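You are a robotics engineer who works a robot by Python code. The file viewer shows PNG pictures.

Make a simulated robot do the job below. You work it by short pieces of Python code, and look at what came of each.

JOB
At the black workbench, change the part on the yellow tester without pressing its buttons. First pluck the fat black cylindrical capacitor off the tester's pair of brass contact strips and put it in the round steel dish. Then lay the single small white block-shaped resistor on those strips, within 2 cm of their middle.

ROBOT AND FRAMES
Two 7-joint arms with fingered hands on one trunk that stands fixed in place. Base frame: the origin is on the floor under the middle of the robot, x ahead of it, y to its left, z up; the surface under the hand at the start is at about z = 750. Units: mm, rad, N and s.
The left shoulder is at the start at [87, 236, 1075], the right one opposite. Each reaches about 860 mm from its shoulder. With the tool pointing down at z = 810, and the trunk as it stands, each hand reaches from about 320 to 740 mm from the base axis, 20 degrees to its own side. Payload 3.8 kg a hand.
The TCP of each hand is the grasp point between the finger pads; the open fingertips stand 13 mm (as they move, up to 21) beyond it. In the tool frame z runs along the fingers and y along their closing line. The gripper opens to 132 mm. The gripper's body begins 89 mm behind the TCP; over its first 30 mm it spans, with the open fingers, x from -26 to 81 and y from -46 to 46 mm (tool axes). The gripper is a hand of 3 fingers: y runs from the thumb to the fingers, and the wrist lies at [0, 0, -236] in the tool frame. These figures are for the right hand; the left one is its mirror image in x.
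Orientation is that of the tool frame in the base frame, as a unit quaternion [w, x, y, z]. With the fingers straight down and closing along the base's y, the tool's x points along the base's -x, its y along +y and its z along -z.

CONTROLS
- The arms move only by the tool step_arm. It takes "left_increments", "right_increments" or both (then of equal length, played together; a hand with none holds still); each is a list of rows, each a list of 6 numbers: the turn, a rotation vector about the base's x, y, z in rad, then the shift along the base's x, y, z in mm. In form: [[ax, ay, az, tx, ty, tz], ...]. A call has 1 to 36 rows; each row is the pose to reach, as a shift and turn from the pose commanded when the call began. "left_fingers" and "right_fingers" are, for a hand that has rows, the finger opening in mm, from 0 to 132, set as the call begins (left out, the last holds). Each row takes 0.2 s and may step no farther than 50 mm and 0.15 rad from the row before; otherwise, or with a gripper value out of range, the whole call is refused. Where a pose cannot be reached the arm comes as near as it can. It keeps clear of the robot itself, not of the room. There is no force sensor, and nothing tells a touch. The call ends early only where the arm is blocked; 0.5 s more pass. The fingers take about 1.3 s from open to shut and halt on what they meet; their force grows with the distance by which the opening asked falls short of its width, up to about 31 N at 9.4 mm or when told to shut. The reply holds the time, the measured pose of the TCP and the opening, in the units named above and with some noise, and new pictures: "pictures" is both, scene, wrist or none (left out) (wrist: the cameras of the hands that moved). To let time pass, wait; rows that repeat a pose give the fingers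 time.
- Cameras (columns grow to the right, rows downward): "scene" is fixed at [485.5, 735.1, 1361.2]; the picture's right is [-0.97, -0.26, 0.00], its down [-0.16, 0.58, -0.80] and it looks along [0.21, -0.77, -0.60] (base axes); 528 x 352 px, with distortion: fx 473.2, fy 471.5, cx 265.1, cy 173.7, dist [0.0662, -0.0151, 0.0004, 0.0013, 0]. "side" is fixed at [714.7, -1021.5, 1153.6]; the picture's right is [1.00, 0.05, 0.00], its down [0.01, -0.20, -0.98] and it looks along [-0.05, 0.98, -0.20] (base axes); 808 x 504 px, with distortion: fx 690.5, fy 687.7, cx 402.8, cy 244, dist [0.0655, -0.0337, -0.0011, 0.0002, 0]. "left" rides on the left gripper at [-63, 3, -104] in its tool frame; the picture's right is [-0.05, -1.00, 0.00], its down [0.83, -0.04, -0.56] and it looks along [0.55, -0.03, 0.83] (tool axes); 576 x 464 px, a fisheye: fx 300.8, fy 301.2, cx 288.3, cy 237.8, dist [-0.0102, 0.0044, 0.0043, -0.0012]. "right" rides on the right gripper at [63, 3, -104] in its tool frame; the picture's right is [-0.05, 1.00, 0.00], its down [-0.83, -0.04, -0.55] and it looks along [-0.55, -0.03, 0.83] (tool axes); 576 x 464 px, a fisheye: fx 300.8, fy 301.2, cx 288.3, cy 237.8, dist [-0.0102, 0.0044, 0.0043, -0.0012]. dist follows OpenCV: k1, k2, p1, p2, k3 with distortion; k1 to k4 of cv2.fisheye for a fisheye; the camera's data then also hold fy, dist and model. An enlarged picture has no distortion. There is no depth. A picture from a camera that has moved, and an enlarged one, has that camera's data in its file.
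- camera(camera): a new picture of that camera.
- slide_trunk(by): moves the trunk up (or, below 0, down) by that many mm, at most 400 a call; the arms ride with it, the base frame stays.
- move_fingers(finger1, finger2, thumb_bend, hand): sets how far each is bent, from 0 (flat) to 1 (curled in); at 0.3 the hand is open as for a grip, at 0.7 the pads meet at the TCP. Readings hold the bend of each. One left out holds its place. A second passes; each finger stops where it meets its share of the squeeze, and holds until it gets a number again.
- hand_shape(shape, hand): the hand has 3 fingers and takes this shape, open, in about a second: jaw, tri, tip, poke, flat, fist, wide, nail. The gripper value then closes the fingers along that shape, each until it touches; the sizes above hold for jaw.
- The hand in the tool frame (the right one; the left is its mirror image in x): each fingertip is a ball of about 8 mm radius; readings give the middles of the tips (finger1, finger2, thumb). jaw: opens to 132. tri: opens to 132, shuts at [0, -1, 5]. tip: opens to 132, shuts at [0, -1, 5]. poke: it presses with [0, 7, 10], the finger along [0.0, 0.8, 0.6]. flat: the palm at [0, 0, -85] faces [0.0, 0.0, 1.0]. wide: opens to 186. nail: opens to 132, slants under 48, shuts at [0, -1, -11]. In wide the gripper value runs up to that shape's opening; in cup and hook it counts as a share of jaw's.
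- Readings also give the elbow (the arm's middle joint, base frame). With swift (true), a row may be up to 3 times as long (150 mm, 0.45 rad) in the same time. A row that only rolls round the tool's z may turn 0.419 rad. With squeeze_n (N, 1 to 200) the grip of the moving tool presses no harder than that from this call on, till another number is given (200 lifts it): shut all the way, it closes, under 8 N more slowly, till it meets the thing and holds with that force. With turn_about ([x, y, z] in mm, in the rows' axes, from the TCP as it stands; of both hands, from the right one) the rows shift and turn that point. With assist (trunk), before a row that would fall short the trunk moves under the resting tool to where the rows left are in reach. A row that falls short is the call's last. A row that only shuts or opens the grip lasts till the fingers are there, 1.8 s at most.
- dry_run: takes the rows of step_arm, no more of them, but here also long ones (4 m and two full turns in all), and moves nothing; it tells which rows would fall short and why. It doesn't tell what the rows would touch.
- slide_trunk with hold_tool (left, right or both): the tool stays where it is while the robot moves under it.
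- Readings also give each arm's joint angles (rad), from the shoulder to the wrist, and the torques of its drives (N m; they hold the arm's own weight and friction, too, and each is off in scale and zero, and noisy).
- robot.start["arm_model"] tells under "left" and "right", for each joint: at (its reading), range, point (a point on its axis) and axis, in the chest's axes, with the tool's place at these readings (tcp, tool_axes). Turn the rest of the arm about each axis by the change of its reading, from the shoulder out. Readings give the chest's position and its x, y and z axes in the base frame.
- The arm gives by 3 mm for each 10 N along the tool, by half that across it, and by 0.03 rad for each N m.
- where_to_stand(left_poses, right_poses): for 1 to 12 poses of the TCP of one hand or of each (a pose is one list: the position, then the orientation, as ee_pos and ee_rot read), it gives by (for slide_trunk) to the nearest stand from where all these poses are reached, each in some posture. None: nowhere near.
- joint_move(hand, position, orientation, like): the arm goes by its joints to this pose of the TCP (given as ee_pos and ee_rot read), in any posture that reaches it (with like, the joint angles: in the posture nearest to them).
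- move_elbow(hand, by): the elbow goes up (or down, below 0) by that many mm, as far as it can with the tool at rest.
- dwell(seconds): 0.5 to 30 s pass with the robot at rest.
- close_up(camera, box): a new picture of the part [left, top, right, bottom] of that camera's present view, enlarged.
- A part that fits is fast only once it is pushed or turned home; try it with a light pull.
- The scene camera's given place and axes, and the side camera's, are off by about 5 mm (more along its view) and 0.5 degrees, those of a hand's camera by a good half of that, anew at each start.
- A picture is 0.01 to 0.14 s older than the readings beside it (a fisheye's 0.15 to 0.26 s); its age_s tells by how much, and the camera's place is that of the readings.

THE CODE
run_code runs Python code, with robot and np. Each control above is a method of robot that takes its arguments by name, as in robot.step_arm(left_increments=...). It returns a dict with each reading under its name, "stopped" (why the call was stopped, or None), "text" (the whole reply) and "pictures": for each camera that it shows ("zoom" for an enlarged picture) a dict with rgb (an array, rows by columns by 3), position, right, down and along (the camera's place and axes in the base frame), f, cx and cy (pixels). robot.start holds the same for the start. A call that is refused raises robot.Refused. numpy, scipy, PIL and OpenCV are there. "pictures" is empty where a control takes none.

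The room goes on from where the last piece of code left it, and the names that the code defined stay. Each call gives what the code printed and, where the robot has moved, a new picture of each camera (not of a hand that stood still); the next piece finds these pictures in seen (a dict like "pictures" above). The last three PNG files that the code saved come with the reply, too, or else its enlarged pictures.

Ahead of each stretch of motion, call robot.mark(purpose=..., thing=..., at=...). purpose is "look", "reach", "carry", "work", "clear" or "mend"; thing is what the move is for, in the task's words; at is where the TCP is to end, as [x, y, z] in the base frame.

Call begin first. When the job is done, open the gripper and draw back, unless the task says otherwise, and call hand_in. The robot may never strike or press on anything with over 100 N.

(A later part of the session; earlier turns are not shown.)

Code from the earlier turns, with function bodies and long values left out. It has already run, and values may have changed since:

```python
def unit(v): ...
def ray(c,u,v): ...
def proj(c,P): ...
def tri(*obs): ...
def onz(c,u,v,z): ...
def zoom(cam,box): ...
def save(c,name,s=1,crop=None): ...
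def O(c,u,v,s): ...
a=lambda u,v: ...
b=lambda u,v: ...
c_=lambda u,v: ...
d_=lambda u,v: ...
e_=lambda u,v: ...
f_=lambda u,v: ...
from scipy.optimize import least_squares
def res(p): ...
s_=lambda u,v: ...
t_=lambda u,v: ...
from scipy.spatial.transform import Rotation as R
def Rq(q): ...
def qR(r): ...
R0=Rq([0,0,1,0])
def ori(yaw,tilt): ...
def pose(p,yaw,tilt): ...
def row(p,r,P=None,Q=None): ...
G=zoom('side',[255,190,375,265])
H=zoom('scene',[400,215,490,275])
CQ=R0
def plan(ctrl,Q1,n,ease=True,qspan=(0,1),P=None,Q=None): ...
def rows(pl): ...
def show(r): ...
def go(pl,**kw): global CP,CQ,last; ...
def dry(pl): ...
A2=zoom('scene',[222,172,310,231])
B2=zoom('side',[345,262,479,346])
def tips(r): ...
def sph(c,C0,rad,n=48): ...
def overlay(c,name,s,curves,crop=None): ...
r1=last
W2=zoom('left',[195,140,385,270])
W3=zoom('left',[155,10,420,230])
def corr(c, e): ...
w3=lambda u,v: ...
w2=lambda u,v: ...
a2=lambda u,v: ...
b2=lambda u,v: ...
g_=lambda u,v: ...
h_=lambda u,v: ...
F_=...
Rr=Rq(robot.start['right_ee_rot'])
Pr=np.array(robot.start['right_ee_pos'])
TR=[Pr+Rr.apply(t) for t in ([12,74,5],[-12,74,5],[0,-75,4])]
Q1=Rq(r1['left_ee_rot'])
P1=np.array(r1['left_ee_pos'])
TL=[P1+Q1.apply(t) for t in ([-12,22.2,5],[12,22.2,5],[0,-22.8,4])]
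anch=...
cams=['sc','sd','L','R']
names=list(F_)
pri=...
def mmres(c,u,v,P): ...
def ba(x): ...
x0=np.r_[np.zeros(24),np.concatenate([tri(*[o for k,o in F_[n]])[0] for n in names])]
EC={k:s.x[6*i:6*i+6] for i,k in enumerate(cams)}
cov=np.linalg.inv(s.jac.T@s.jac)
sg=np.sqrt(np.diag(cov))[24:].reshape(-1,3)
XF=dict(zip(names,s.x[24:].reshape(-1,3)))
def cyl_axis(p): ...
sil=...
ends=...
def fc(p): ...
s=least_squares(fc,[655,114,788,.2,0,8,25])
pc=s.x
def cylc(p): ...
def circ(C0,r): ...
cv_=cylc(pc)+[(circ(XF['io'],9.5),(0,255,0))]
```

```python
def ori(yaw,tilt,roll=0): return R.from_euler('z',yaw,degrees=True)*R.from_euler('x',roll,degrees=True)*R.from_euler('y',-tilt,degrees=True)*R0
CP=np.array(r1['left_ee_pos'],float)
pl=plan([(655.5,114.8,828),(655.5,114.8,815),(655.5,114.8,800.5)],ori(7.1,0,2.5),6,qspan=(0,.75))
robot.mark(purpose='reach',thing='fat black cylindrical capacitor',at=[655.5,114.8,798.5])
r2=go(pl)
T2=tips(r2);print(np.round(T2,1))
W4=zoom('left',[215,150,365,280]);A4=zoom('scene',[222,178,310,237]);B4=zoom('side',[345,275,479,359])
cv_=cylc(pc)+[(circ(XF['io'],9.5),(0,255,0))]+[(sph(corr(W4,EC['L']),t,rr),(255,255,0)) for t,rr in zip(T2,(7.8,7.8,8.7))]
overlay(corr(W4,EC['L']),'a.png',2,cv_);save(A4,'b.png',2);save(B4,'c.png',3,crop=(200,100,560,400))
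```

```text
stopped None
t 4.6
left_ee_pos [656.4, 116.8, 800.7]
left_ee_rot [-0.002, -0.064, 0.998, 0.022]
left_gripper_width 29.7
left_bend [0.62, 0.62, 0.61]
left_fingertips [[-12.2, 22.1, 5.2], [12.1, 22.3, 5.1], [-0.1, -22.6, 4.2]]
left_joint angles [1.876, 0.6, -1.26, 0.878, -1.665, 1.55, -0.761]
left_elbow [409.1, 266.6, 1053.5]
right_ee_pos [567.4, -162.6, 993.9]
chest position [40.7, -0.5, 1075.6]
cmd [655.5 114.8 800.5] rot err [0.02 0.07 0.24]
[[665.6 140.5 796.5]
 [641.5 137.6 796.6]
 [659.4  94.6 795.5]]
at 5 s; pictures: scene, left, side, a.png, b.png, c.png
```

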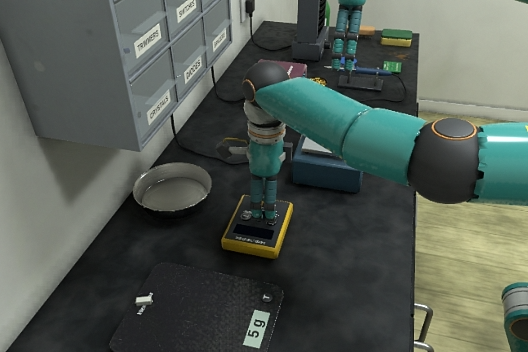

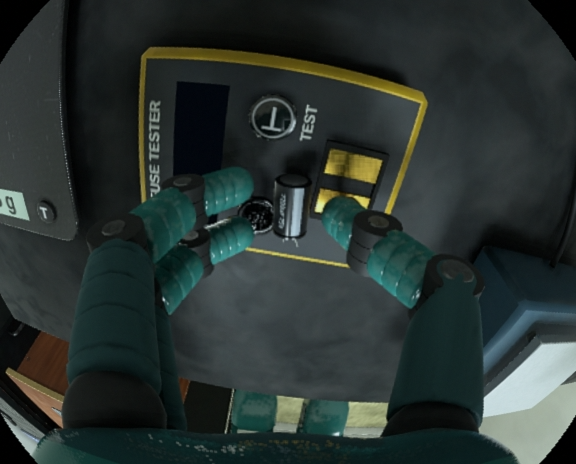

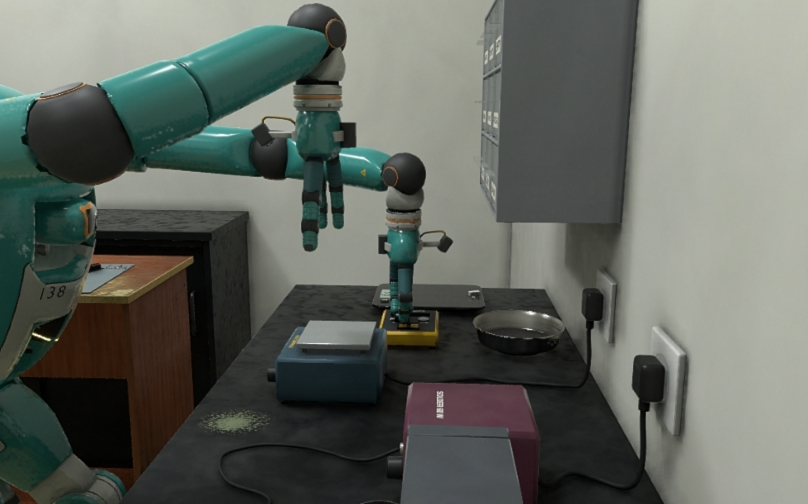

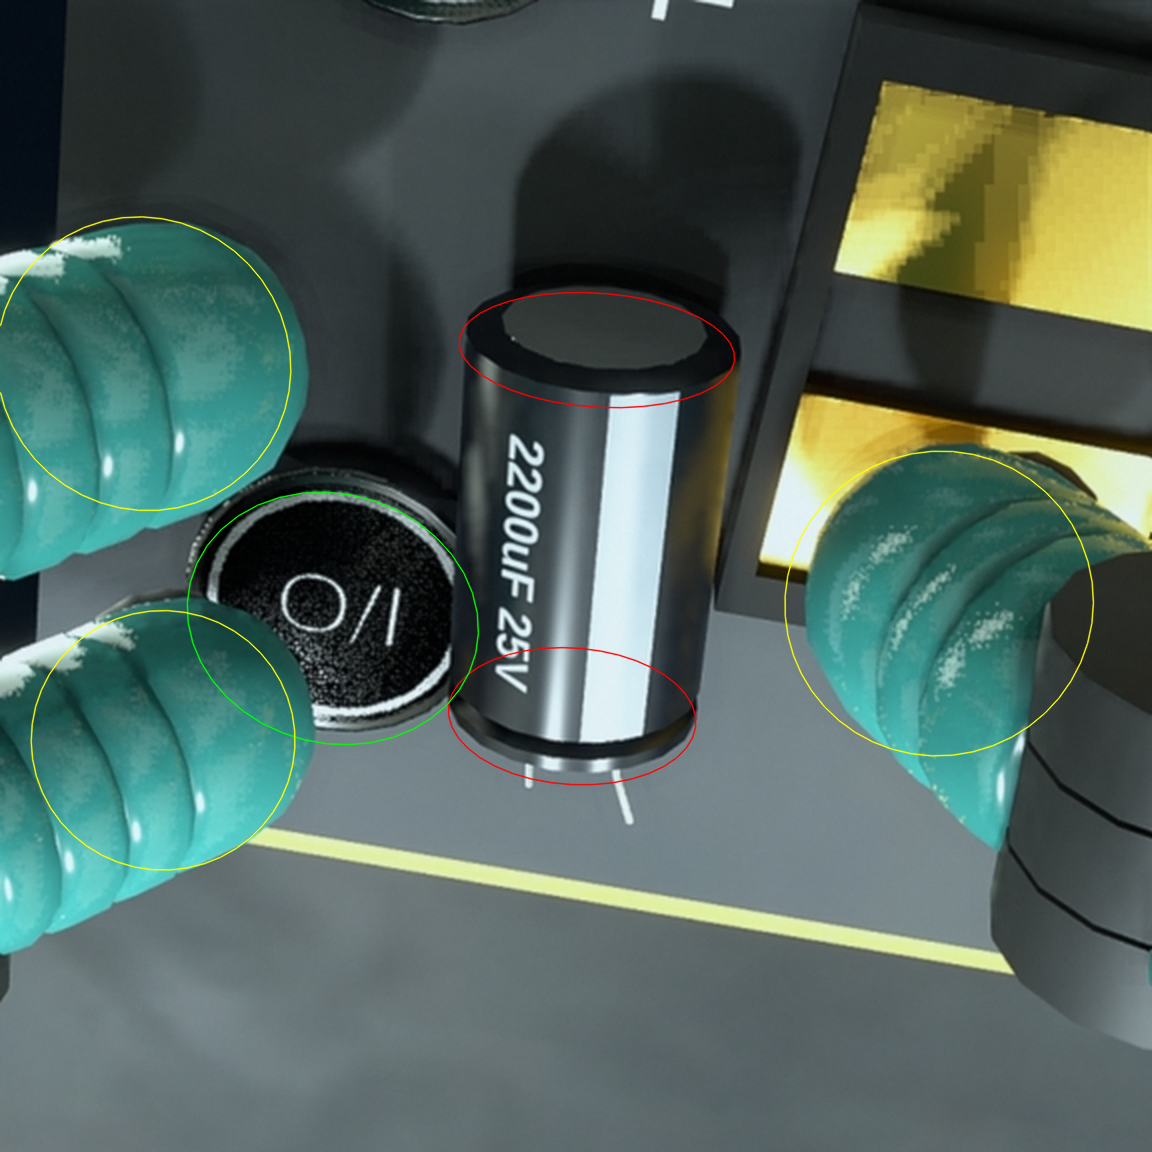

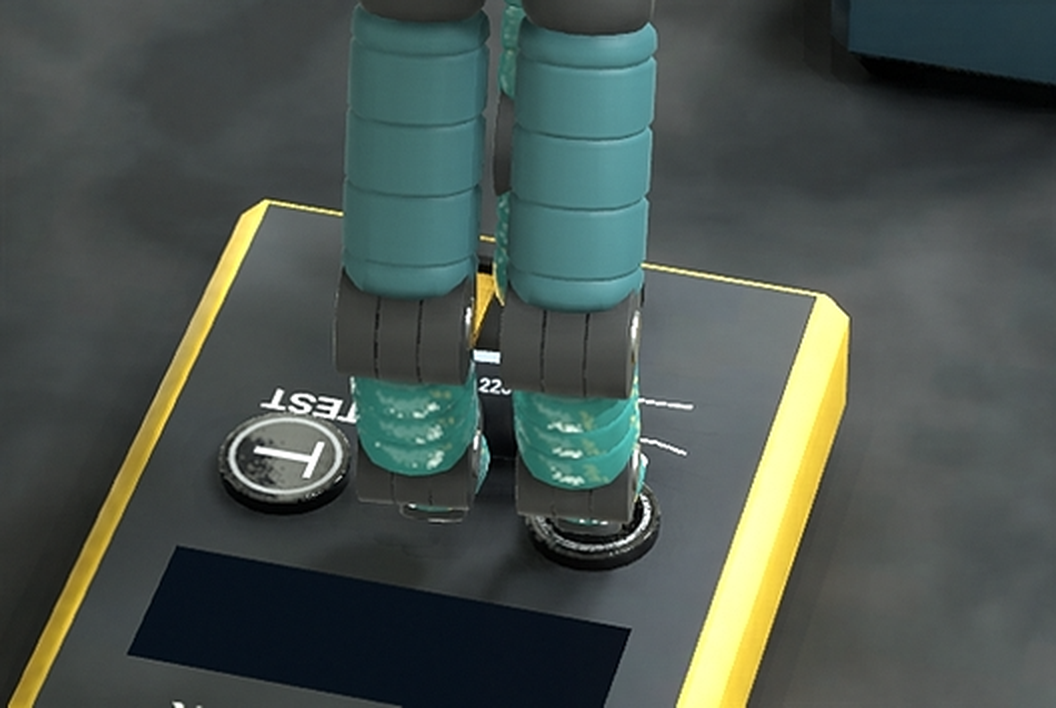

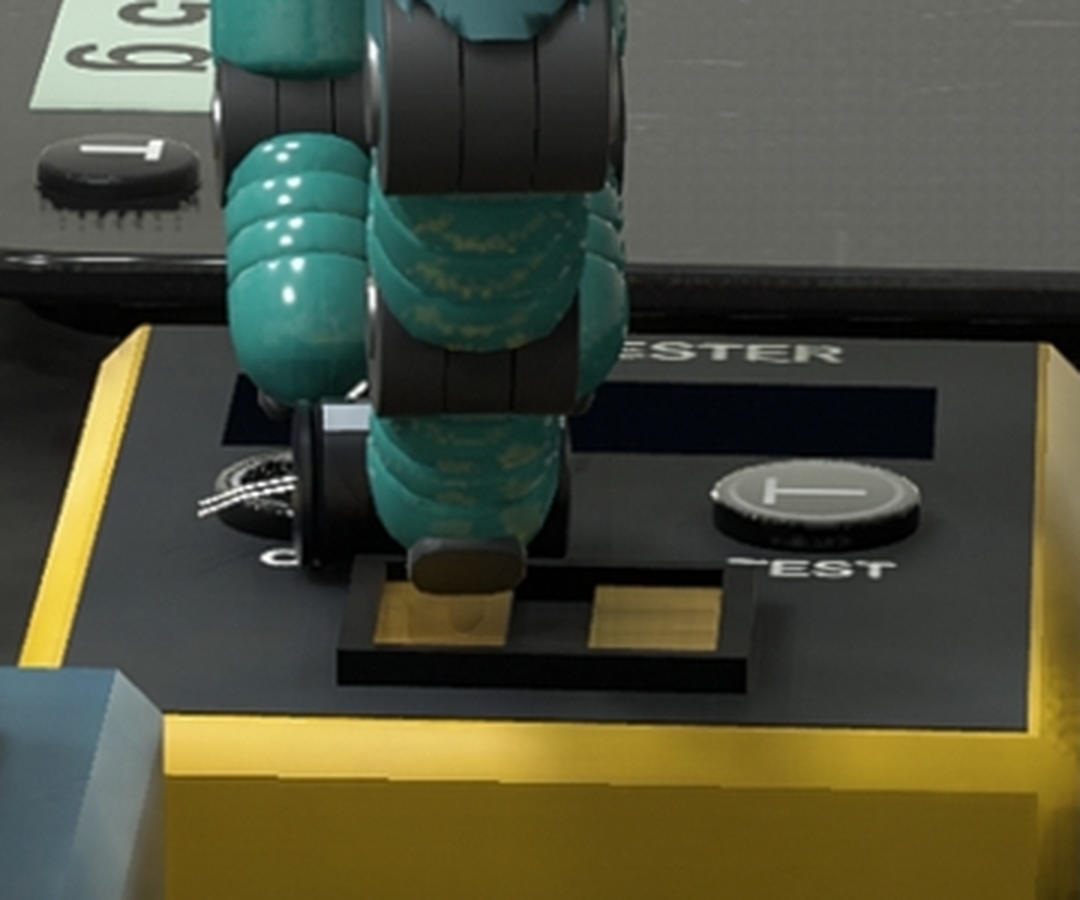

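```python
tgt=CP+np.array([-0.9,-1.7,-2.0])
r=go(plan([tgt],ori(7.1,0,1.5),1))
robot.mark(purpose='reach',thing='fat black cylindrical capacitor',at=[float(x) for x in tgt])
r3=go([(CP,CQ)],left_fingers=0,squeeze_n=5)
print(r3['text'])
W5=zoom('left',[215,150,365,280]);A5=zoom('scene',[222,178,310,237]);B5=zoom('side',[345,275,479,359])
save(W5,'a.png',2);save(A5,'b.png',2);save(B5,'c.png',3,crop=(200,100,560,400))
```

```text
stopped None
t 5.1
left_ee_pos [656.1, 113.7, 799.7]
left_ee_rot [0.0, -0.06, 0.998, 0.012]
left_gripper_width 29.7
left_bend [0.62, 0.62, 0.61]
left_fingertips [[-12.2, 22.1, 5.2], [12.1, 22.3, 5.1], [-0.1, -22.6, 4.2]]
left_joint angles [1.869, 0.609, -1.255, 0.894, -1.662, 1.536, -0.764]
left_elbow [405.4, 272.2, 1053.2]
right_ee_pos [567.4, -162.4, 993.9]
chest position [40.7, -0.3, 1075.6]
cmd [654.6 113.1 798.5] rot err [-0.12 -0.1  -0.22]
stopped None
t 6.7
left_ee_pos [656.0, 113.6, 799.7]
left_ee_rot [0.0, -0.06, 0.998, 0.012]
left_gripper_width 10.9
left_bend [0.67, 0.67, 0.67]
left_fingertips [[-11.3, 13.1, 4.3], [12.9, 12.8, 4.7], [-0.1, -12.8, 3.7]]
left_joint angles [1.869, 0.607, -1.253, 0.892, -1.662, 1.536, -0.764]
left_elbow [405.4, 272.2, 1053.2]
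right_ee_pos [567.3, -162.5, 993.9]
chest position [40.7, -0.4, 1075.6]
cmd [654.6 113.1 798.5] rot err [-0.12 -0.1  -0.22]
t: 6.7
left_ee_pos: [656.0, 113.6, 799.7]
left_ee_rot: [0.0, -0.06, 0.998, 0.012]
left_gripper_width: 10.9
left_shape: jaw
left_bend: [0.67, 0.67, 0.67]
left_fingertips: [[-11.3, 13.1, 4.3], [12.9, 12.8, 4.7], [-0.1, -12.8, 3.7]]
left_joint angles: [1.869, 0.607, -1.253, 0.892, -1.662, 1.536, -0.764]
left_joint torques: [16.71, 6.14, 4.18, -0.21, -0.2, -0.01, -0.02]
left_elbow: [405.4, 272.2, 1053.2]
right_ee_pos: [567.3, -162.5, 993.9]
right_ee_rot: [0.0, 0.0, 1.0, 0.0]
right_gripper_width: 131.6
right_shape: jaw
right_bend: [0.3, 0.3, 0.3]
right_fingertips: [[12.1, 74.6, 4.8], [-11.8, 73.3, 5.5], [0.1, -74.4, 4.0]]
right_joint angles: [1.95, 0.949, -0.927, 1.436, -1.538, 1.946, 2.513]
right_joint torques: [11.61, 4.0, 8.86, 0.62, -0.06, -0.17, 0.3]
right_elbow: [378.9, -369.4, 1118.4]
left joints allow a turn about the tool's z of: [2.094, -3.665]
trunk travel left (down, up): [-375.0, 107.0]
chest position: [40.7, -0.4, 1075.6]
chest axes: [[0.8946, 0.0, -0.4469], [0.0, 1.0, 0.0], [0.4469, 0.0, 0.8946]]
at 7 s; pictures: scene, left, side, a.png, b.png, c.png
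```

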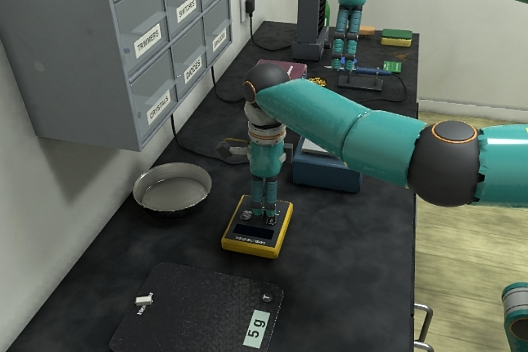

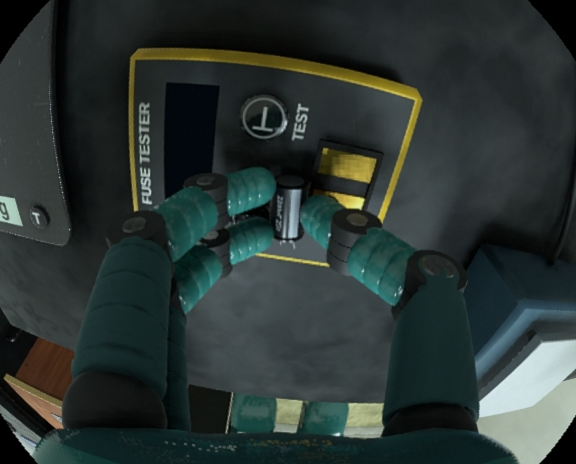

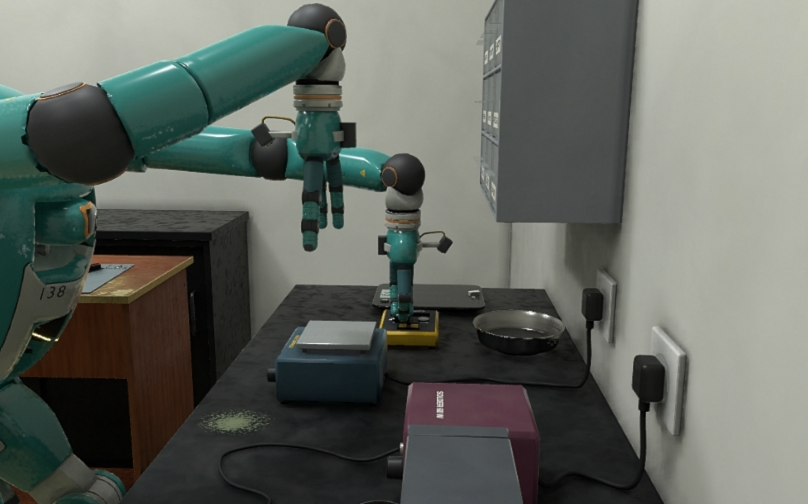

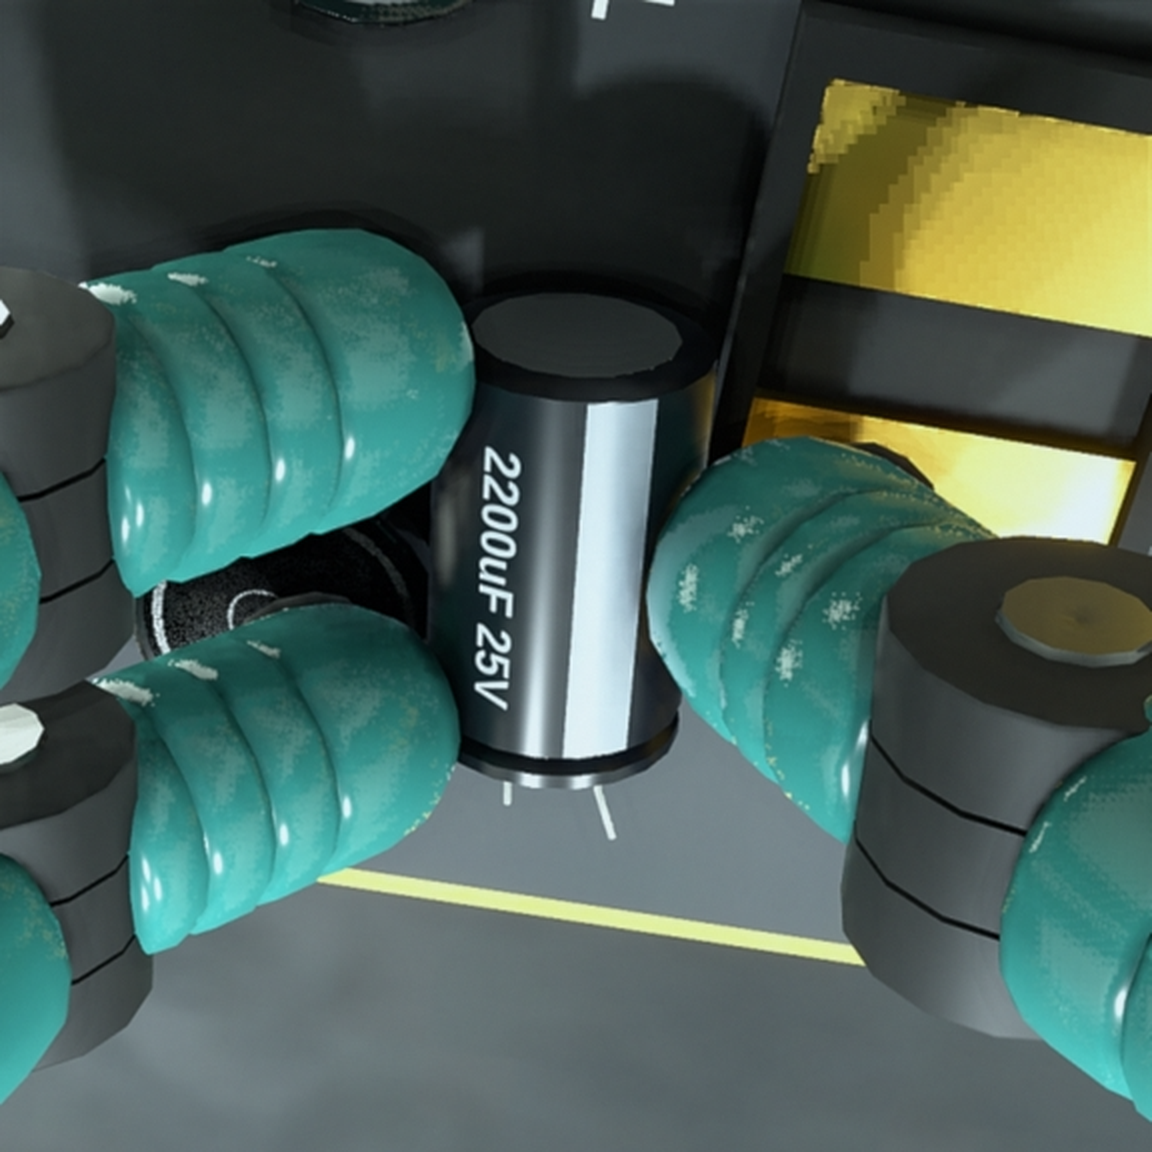

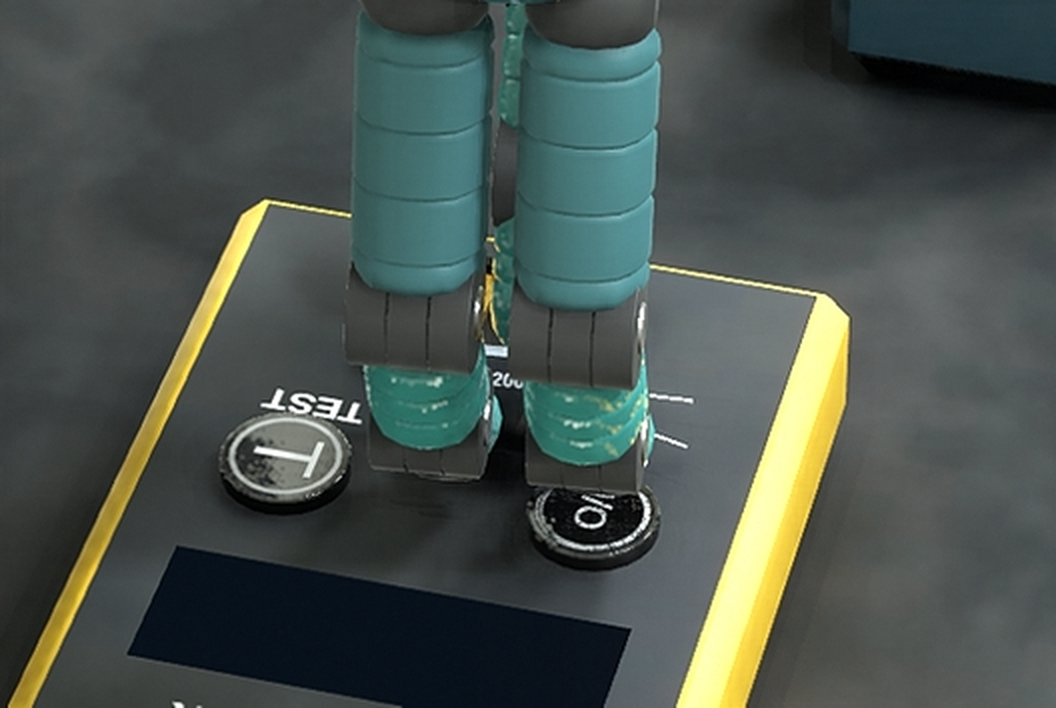

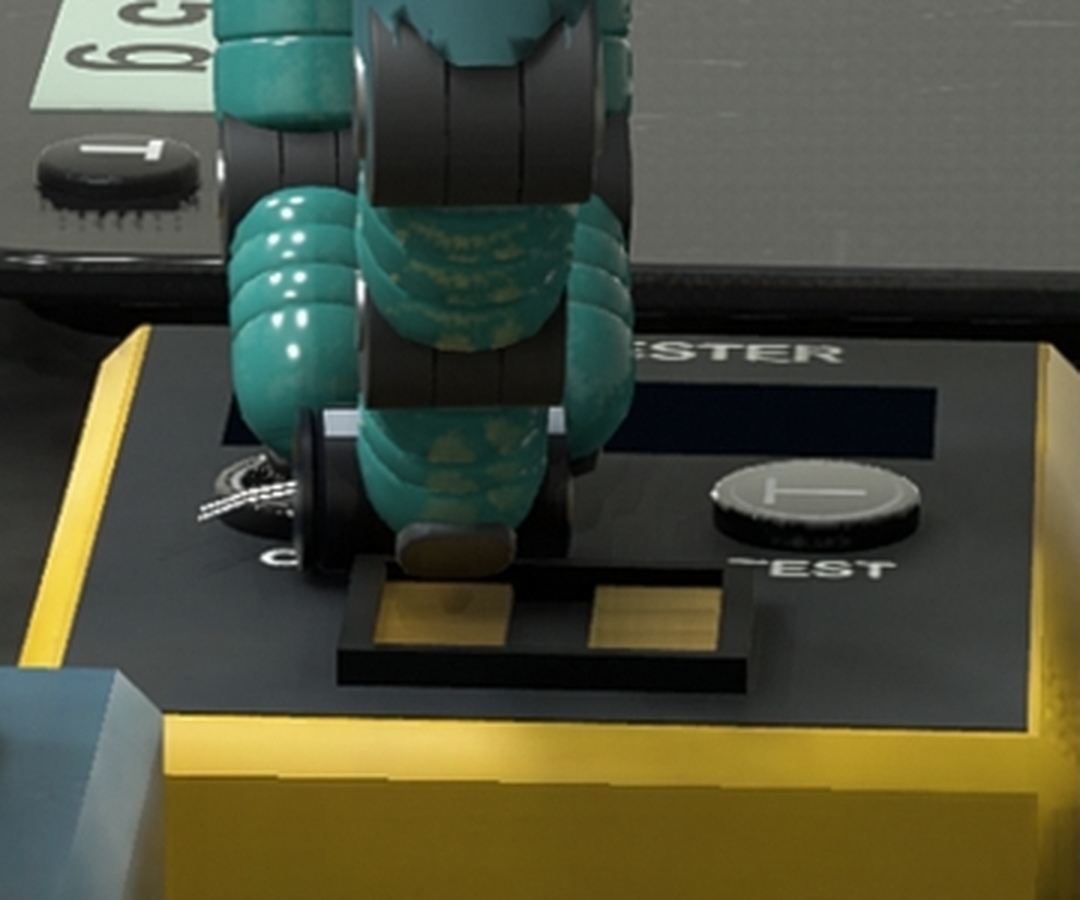

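```python
robot.mark(purpose='carry',thing='fat black cylindrical capacitor',at=[656,114,824])
p=CP.copy()
r4=go([(p+[0,0,z],CQ) for z in(4,11,18,24)])
W6=zoom('left',[215,150,365,280]);B6=zoom('side',[345,275,479,359])
save(W6,'a.png',2);save(B6,'c.png',3,crop=(200,30,560,400))
```

```text
stopped None
t 8.0
left_ee_pos [655.7, 114.2, 823.5]
left_ee_rot [0.0, -0.061, 0.998, 0.012]
left_gripper_width 0.0
left_bend [0.71, 0.71, 0.7]
left_fingertips [[-11.5, 6.5, 5.2], [11.4, 6.0, 5.5], [0.3, -6.1, 4.8]]
left_joint angles [1.901, 0.625, -1.244, 0.909, -1.646, 1.574, -0.756]
left_elbow [408.5, 273.6, 1064.3]
right_ee_pos [567.4, -162.4, 993.9]
chest position [40.7, -0.4, 1075.6]
cmd [654.6 113.1 822.5] rot err [-0.12 -0.1  -0.11]
at 8 s; pictures: scene, left, side, a.png, c.png
```

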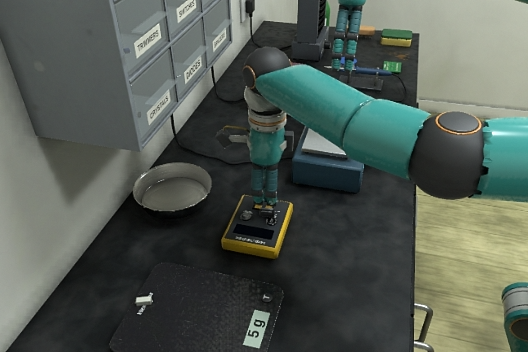

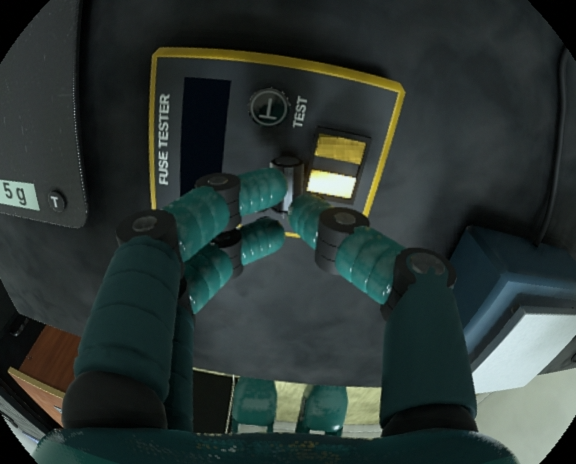

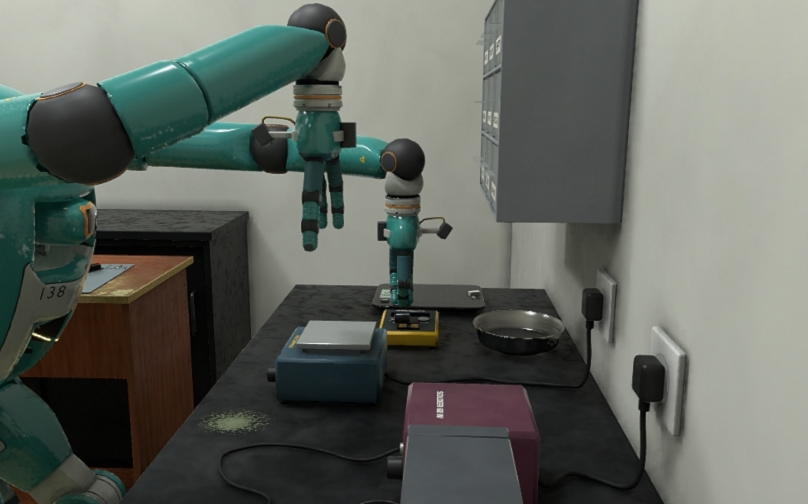

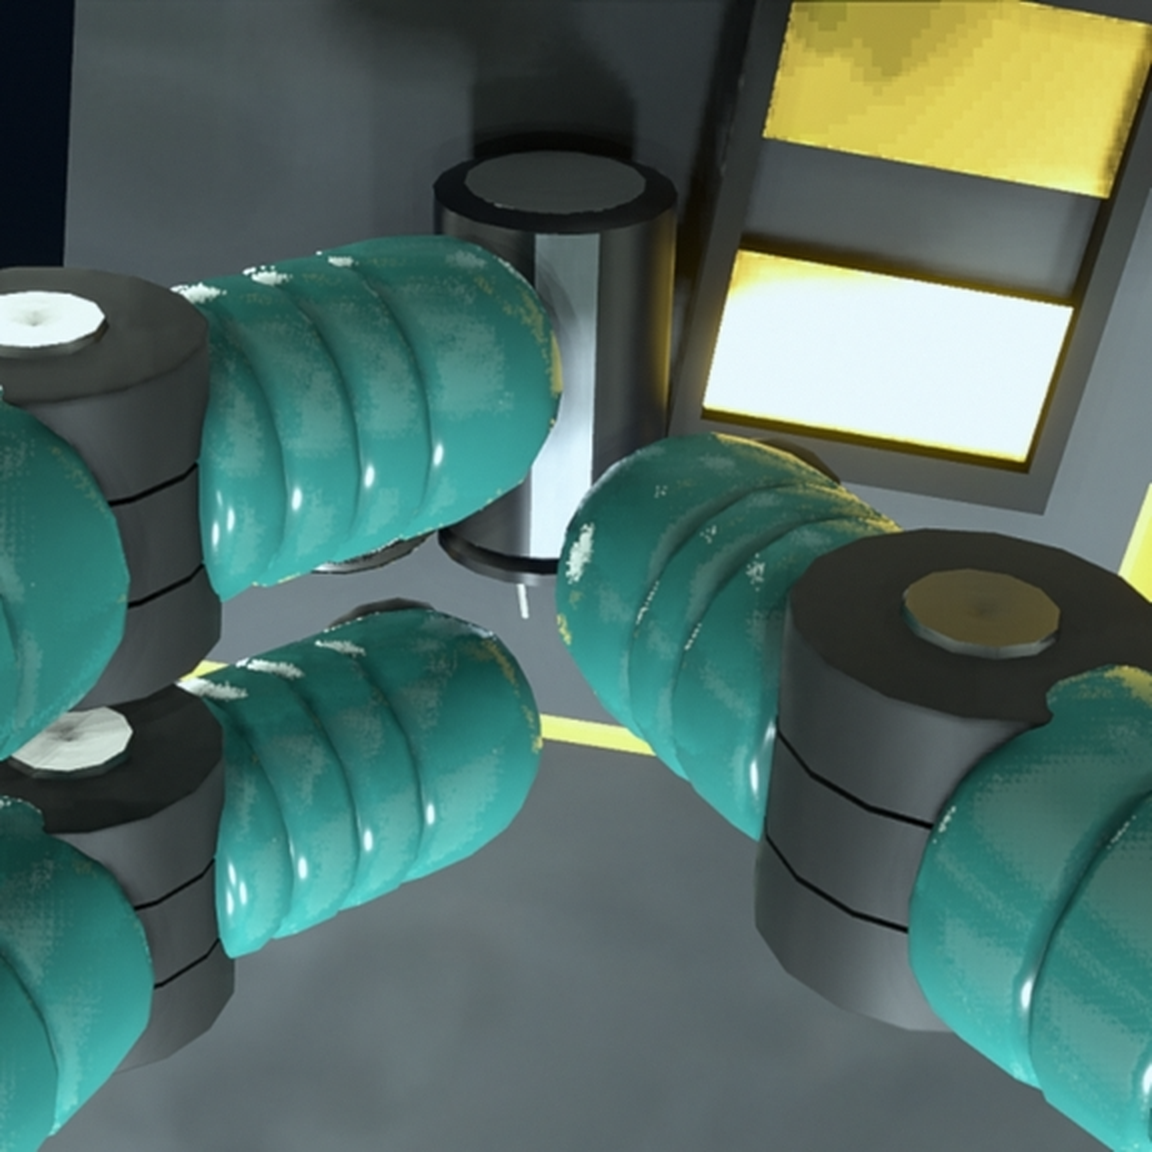

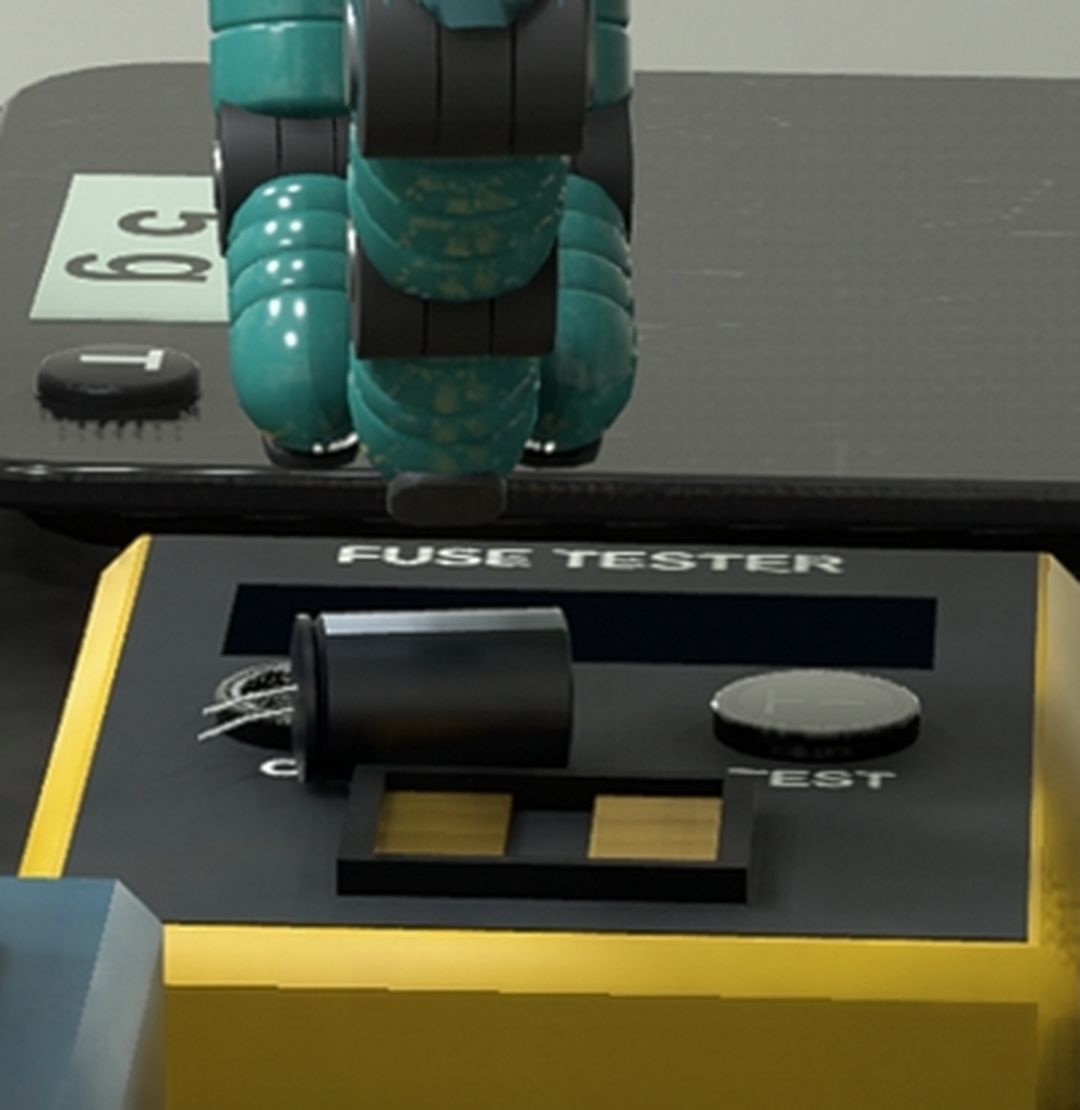

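```python
robot.mark(purpose='mend',thing='fat black cylindrical capacitor',at=[655.5,114.5,823])
r5=robot.hand_shape(shape='nail',hand='left'); show(r5)
W7=zoom('left',[215,110,365,240]);A7=zoom('scene',[222,178,310,237]);B7=zoom('side',[345,275,479,359])
cv_=cylc(pc)+[(circ(XF['io'],9.5),(0,255,0))]
overlay(corr(W7,EC['L']),'a.png',2,cv_);overlay(corr(A7,EC['sc']),'b.png',2,cv_);overlay(corr(B7,EC['sd']),'c.png',3,cv_,crop=(600,300,1680,1200))
```

```text
stopped None
t 8.9
left_ee_pos [655.8, 114.0, 823.4]
left_ee_rot [0.0, -0.06, 0.998, 0.012]
left_gripper_width 122.2
left_bend [0.33, 0.33, 0.33]
left_fingertips [[-11.4, 69.3, 7.2], [11.7, 68.2, 7.2], [-0.1, -71.2, 6.2]]
left_joint angles [1.901, 0.625, -1.244, 0.909, -1.646, 1.574, -0.757]
left_elbow [408.5, 273.6, 1064.3]
right_ee_pos [567.4, -162.4, 993.9]
chest position [40.7, -0.4, 1075.6]
at 9 s; pictures: scene, left, side, a.png, b.png, c.png
```

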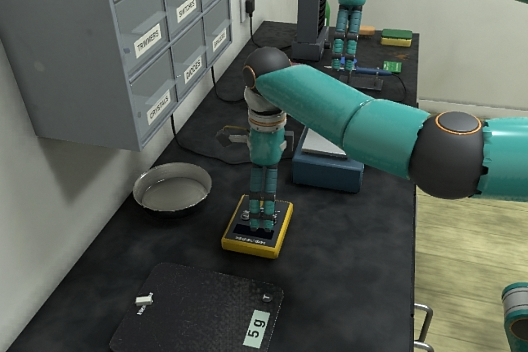

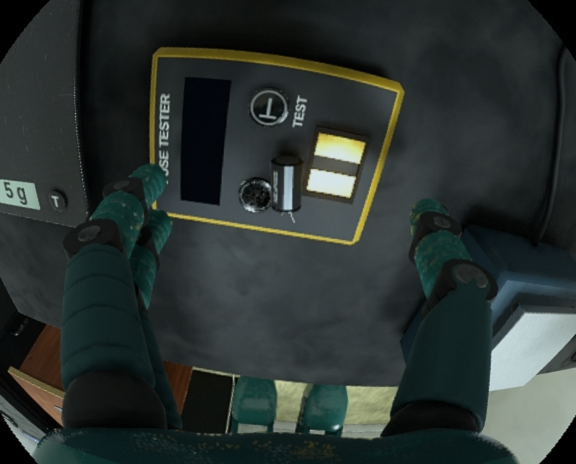

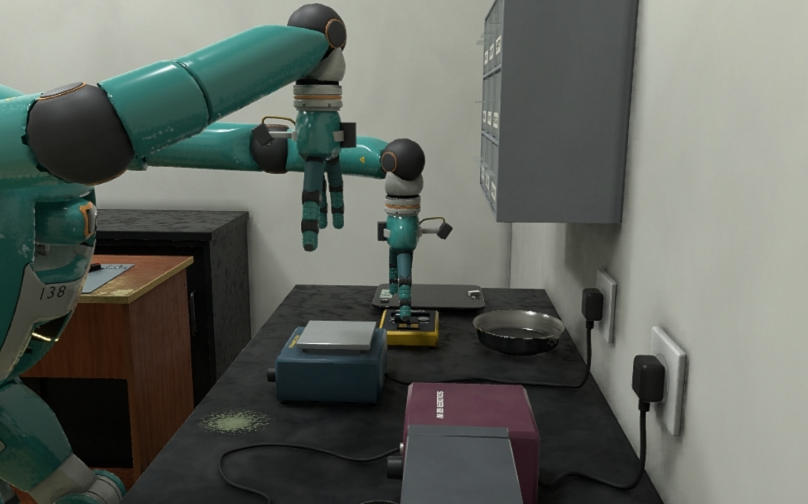

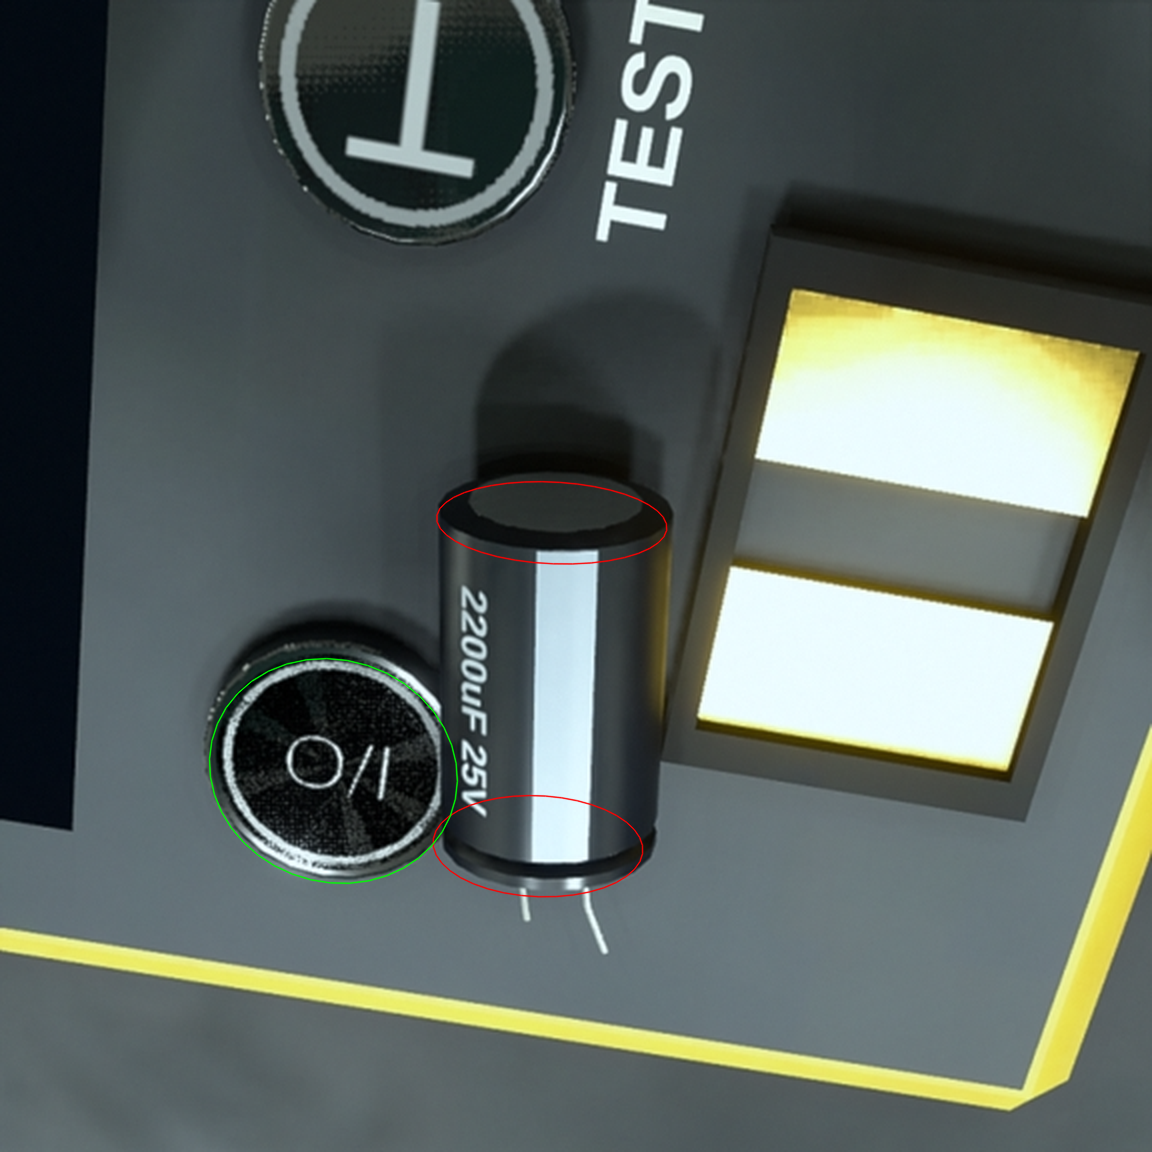

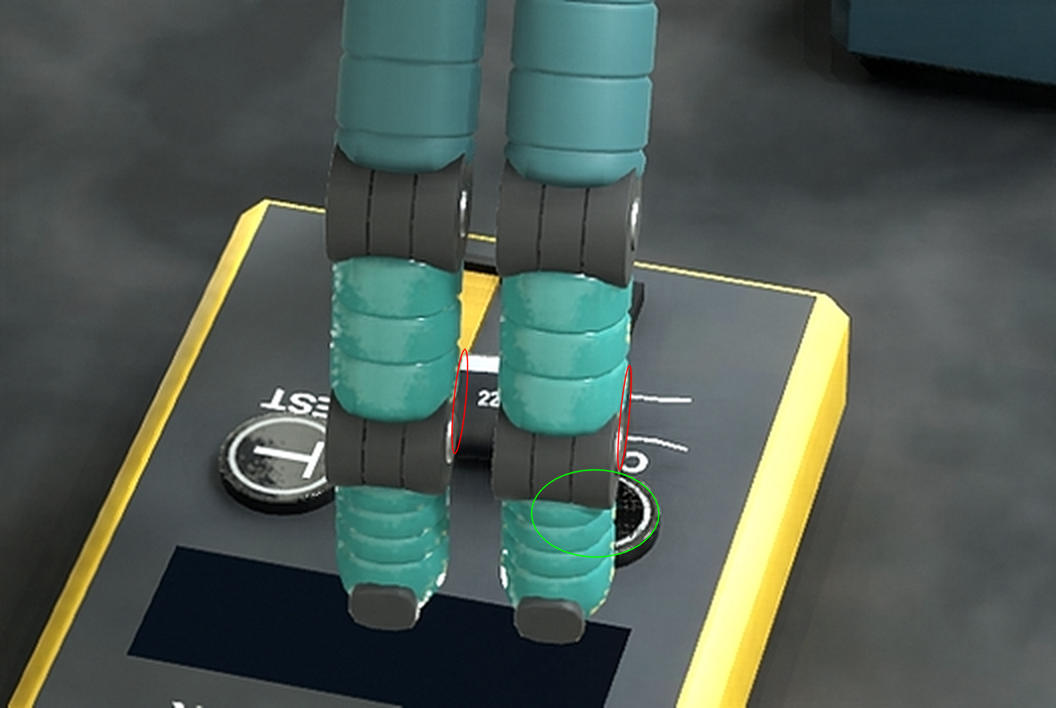

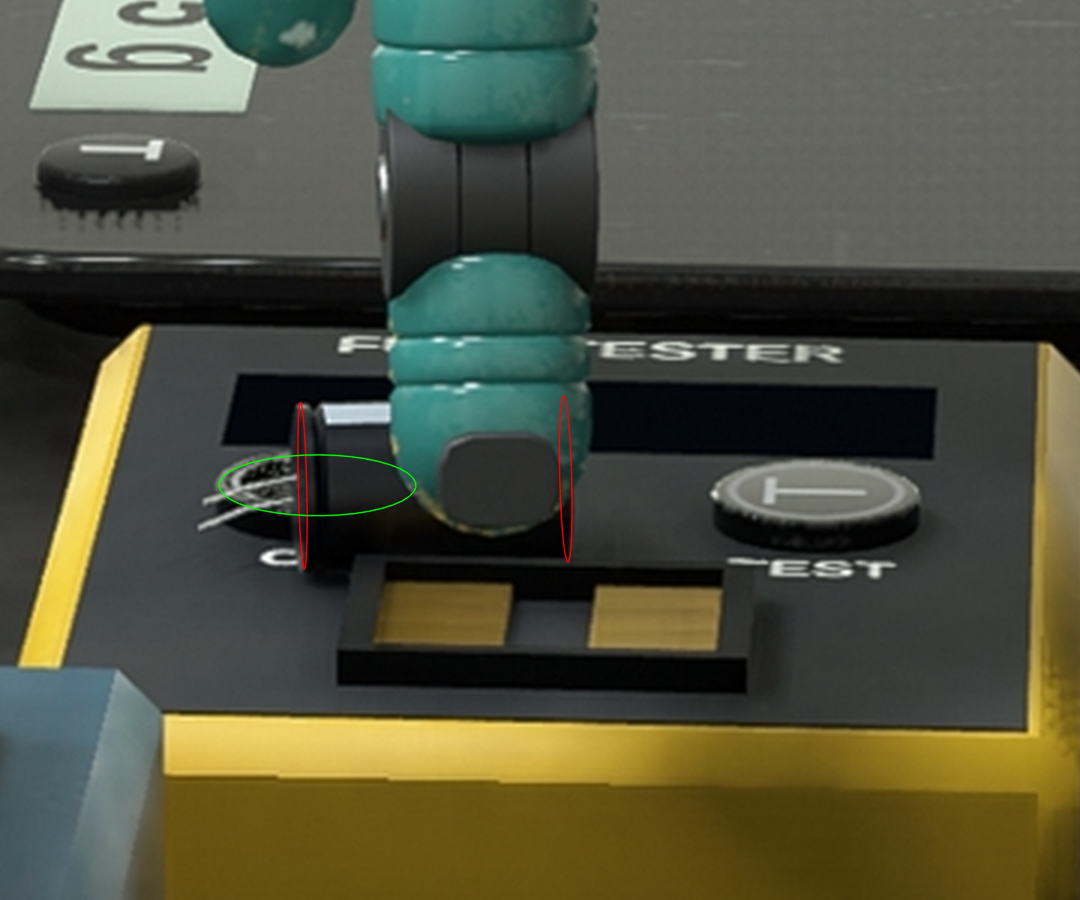

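```python
def settled():
    c=robot.camera(camera='left')['pictures']['left']
    return c
# tool pose from the camera's pose
c0=robot.start['pictures']['left']
Mc=lambda c:np.array([c['right'],c['down'],c['along']],float).T
def toolpose(c,ref=None):
    return np.array(c['position'])-Mc(c)@OFFC
Qs=Rq(r5['left_ee_rot']);OFFC=Mc(W7).T@(W7['position']-np.array(r5['left_ee_pos'])); print(OFFC, Mc(c0).T@(c0['position']-np.array(robot.start['left_ee_pos'])))
CP=np.array(r5['left_ee_pos'],float)
robot.mark(purpose='mend',thing='fat black cylindrical capacitor',at=[655.7,114.4,810])
r6=go(plan([(655.7,114.4,810)],ori(8.3,0,0),5),left_fingers=26)
W8=zoom('left',[140,130,440,330]);A8=zoom('scene',[222,178,310,237]);B8=zoom('side',[345,275,479,359])
print(toolpose(W8))
save(W8,'a.png',2);save(A8,'b.png',2);save(B8,'c.png',3,crop=(200,30,560,400))
```

```text
[-1.1161000e-01  6.0637600e+00 -1.2260655e+02] [   1.21686    6.14584 -120.26209]
stopped None
t 10.4
left_ee_pos [654.0, 114.0, 811.0]
left_ee_rot [0.002, -0.071, 0.997, 0.002]
left_gripper_width 56.4
left_bend [0.6, 0.61, 0.45]
left_fingertips [[-11.9, 31.2, -10.1], [12.7, 29.7, -10.1], [-0.1, -42.7, 1.0]]
left_joint angles [1.873, 0.635, -1.239, 0.927, -1.648, 1.541, -0.735]
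left_elbow [407.2, 281.3, 1056.1]
right_ee_pos [567.4, -162.5, 993.9]
chest position [40.7, -0.4, 1075.6]
cmd [655.7 114.4 810. ] rot err [ 0.25 -0.21 -0.15]
[654.4037788  114.30217268 808.58887225]
at 10 s; pictures: scene, left, side, a.png, b.png, c.png
```

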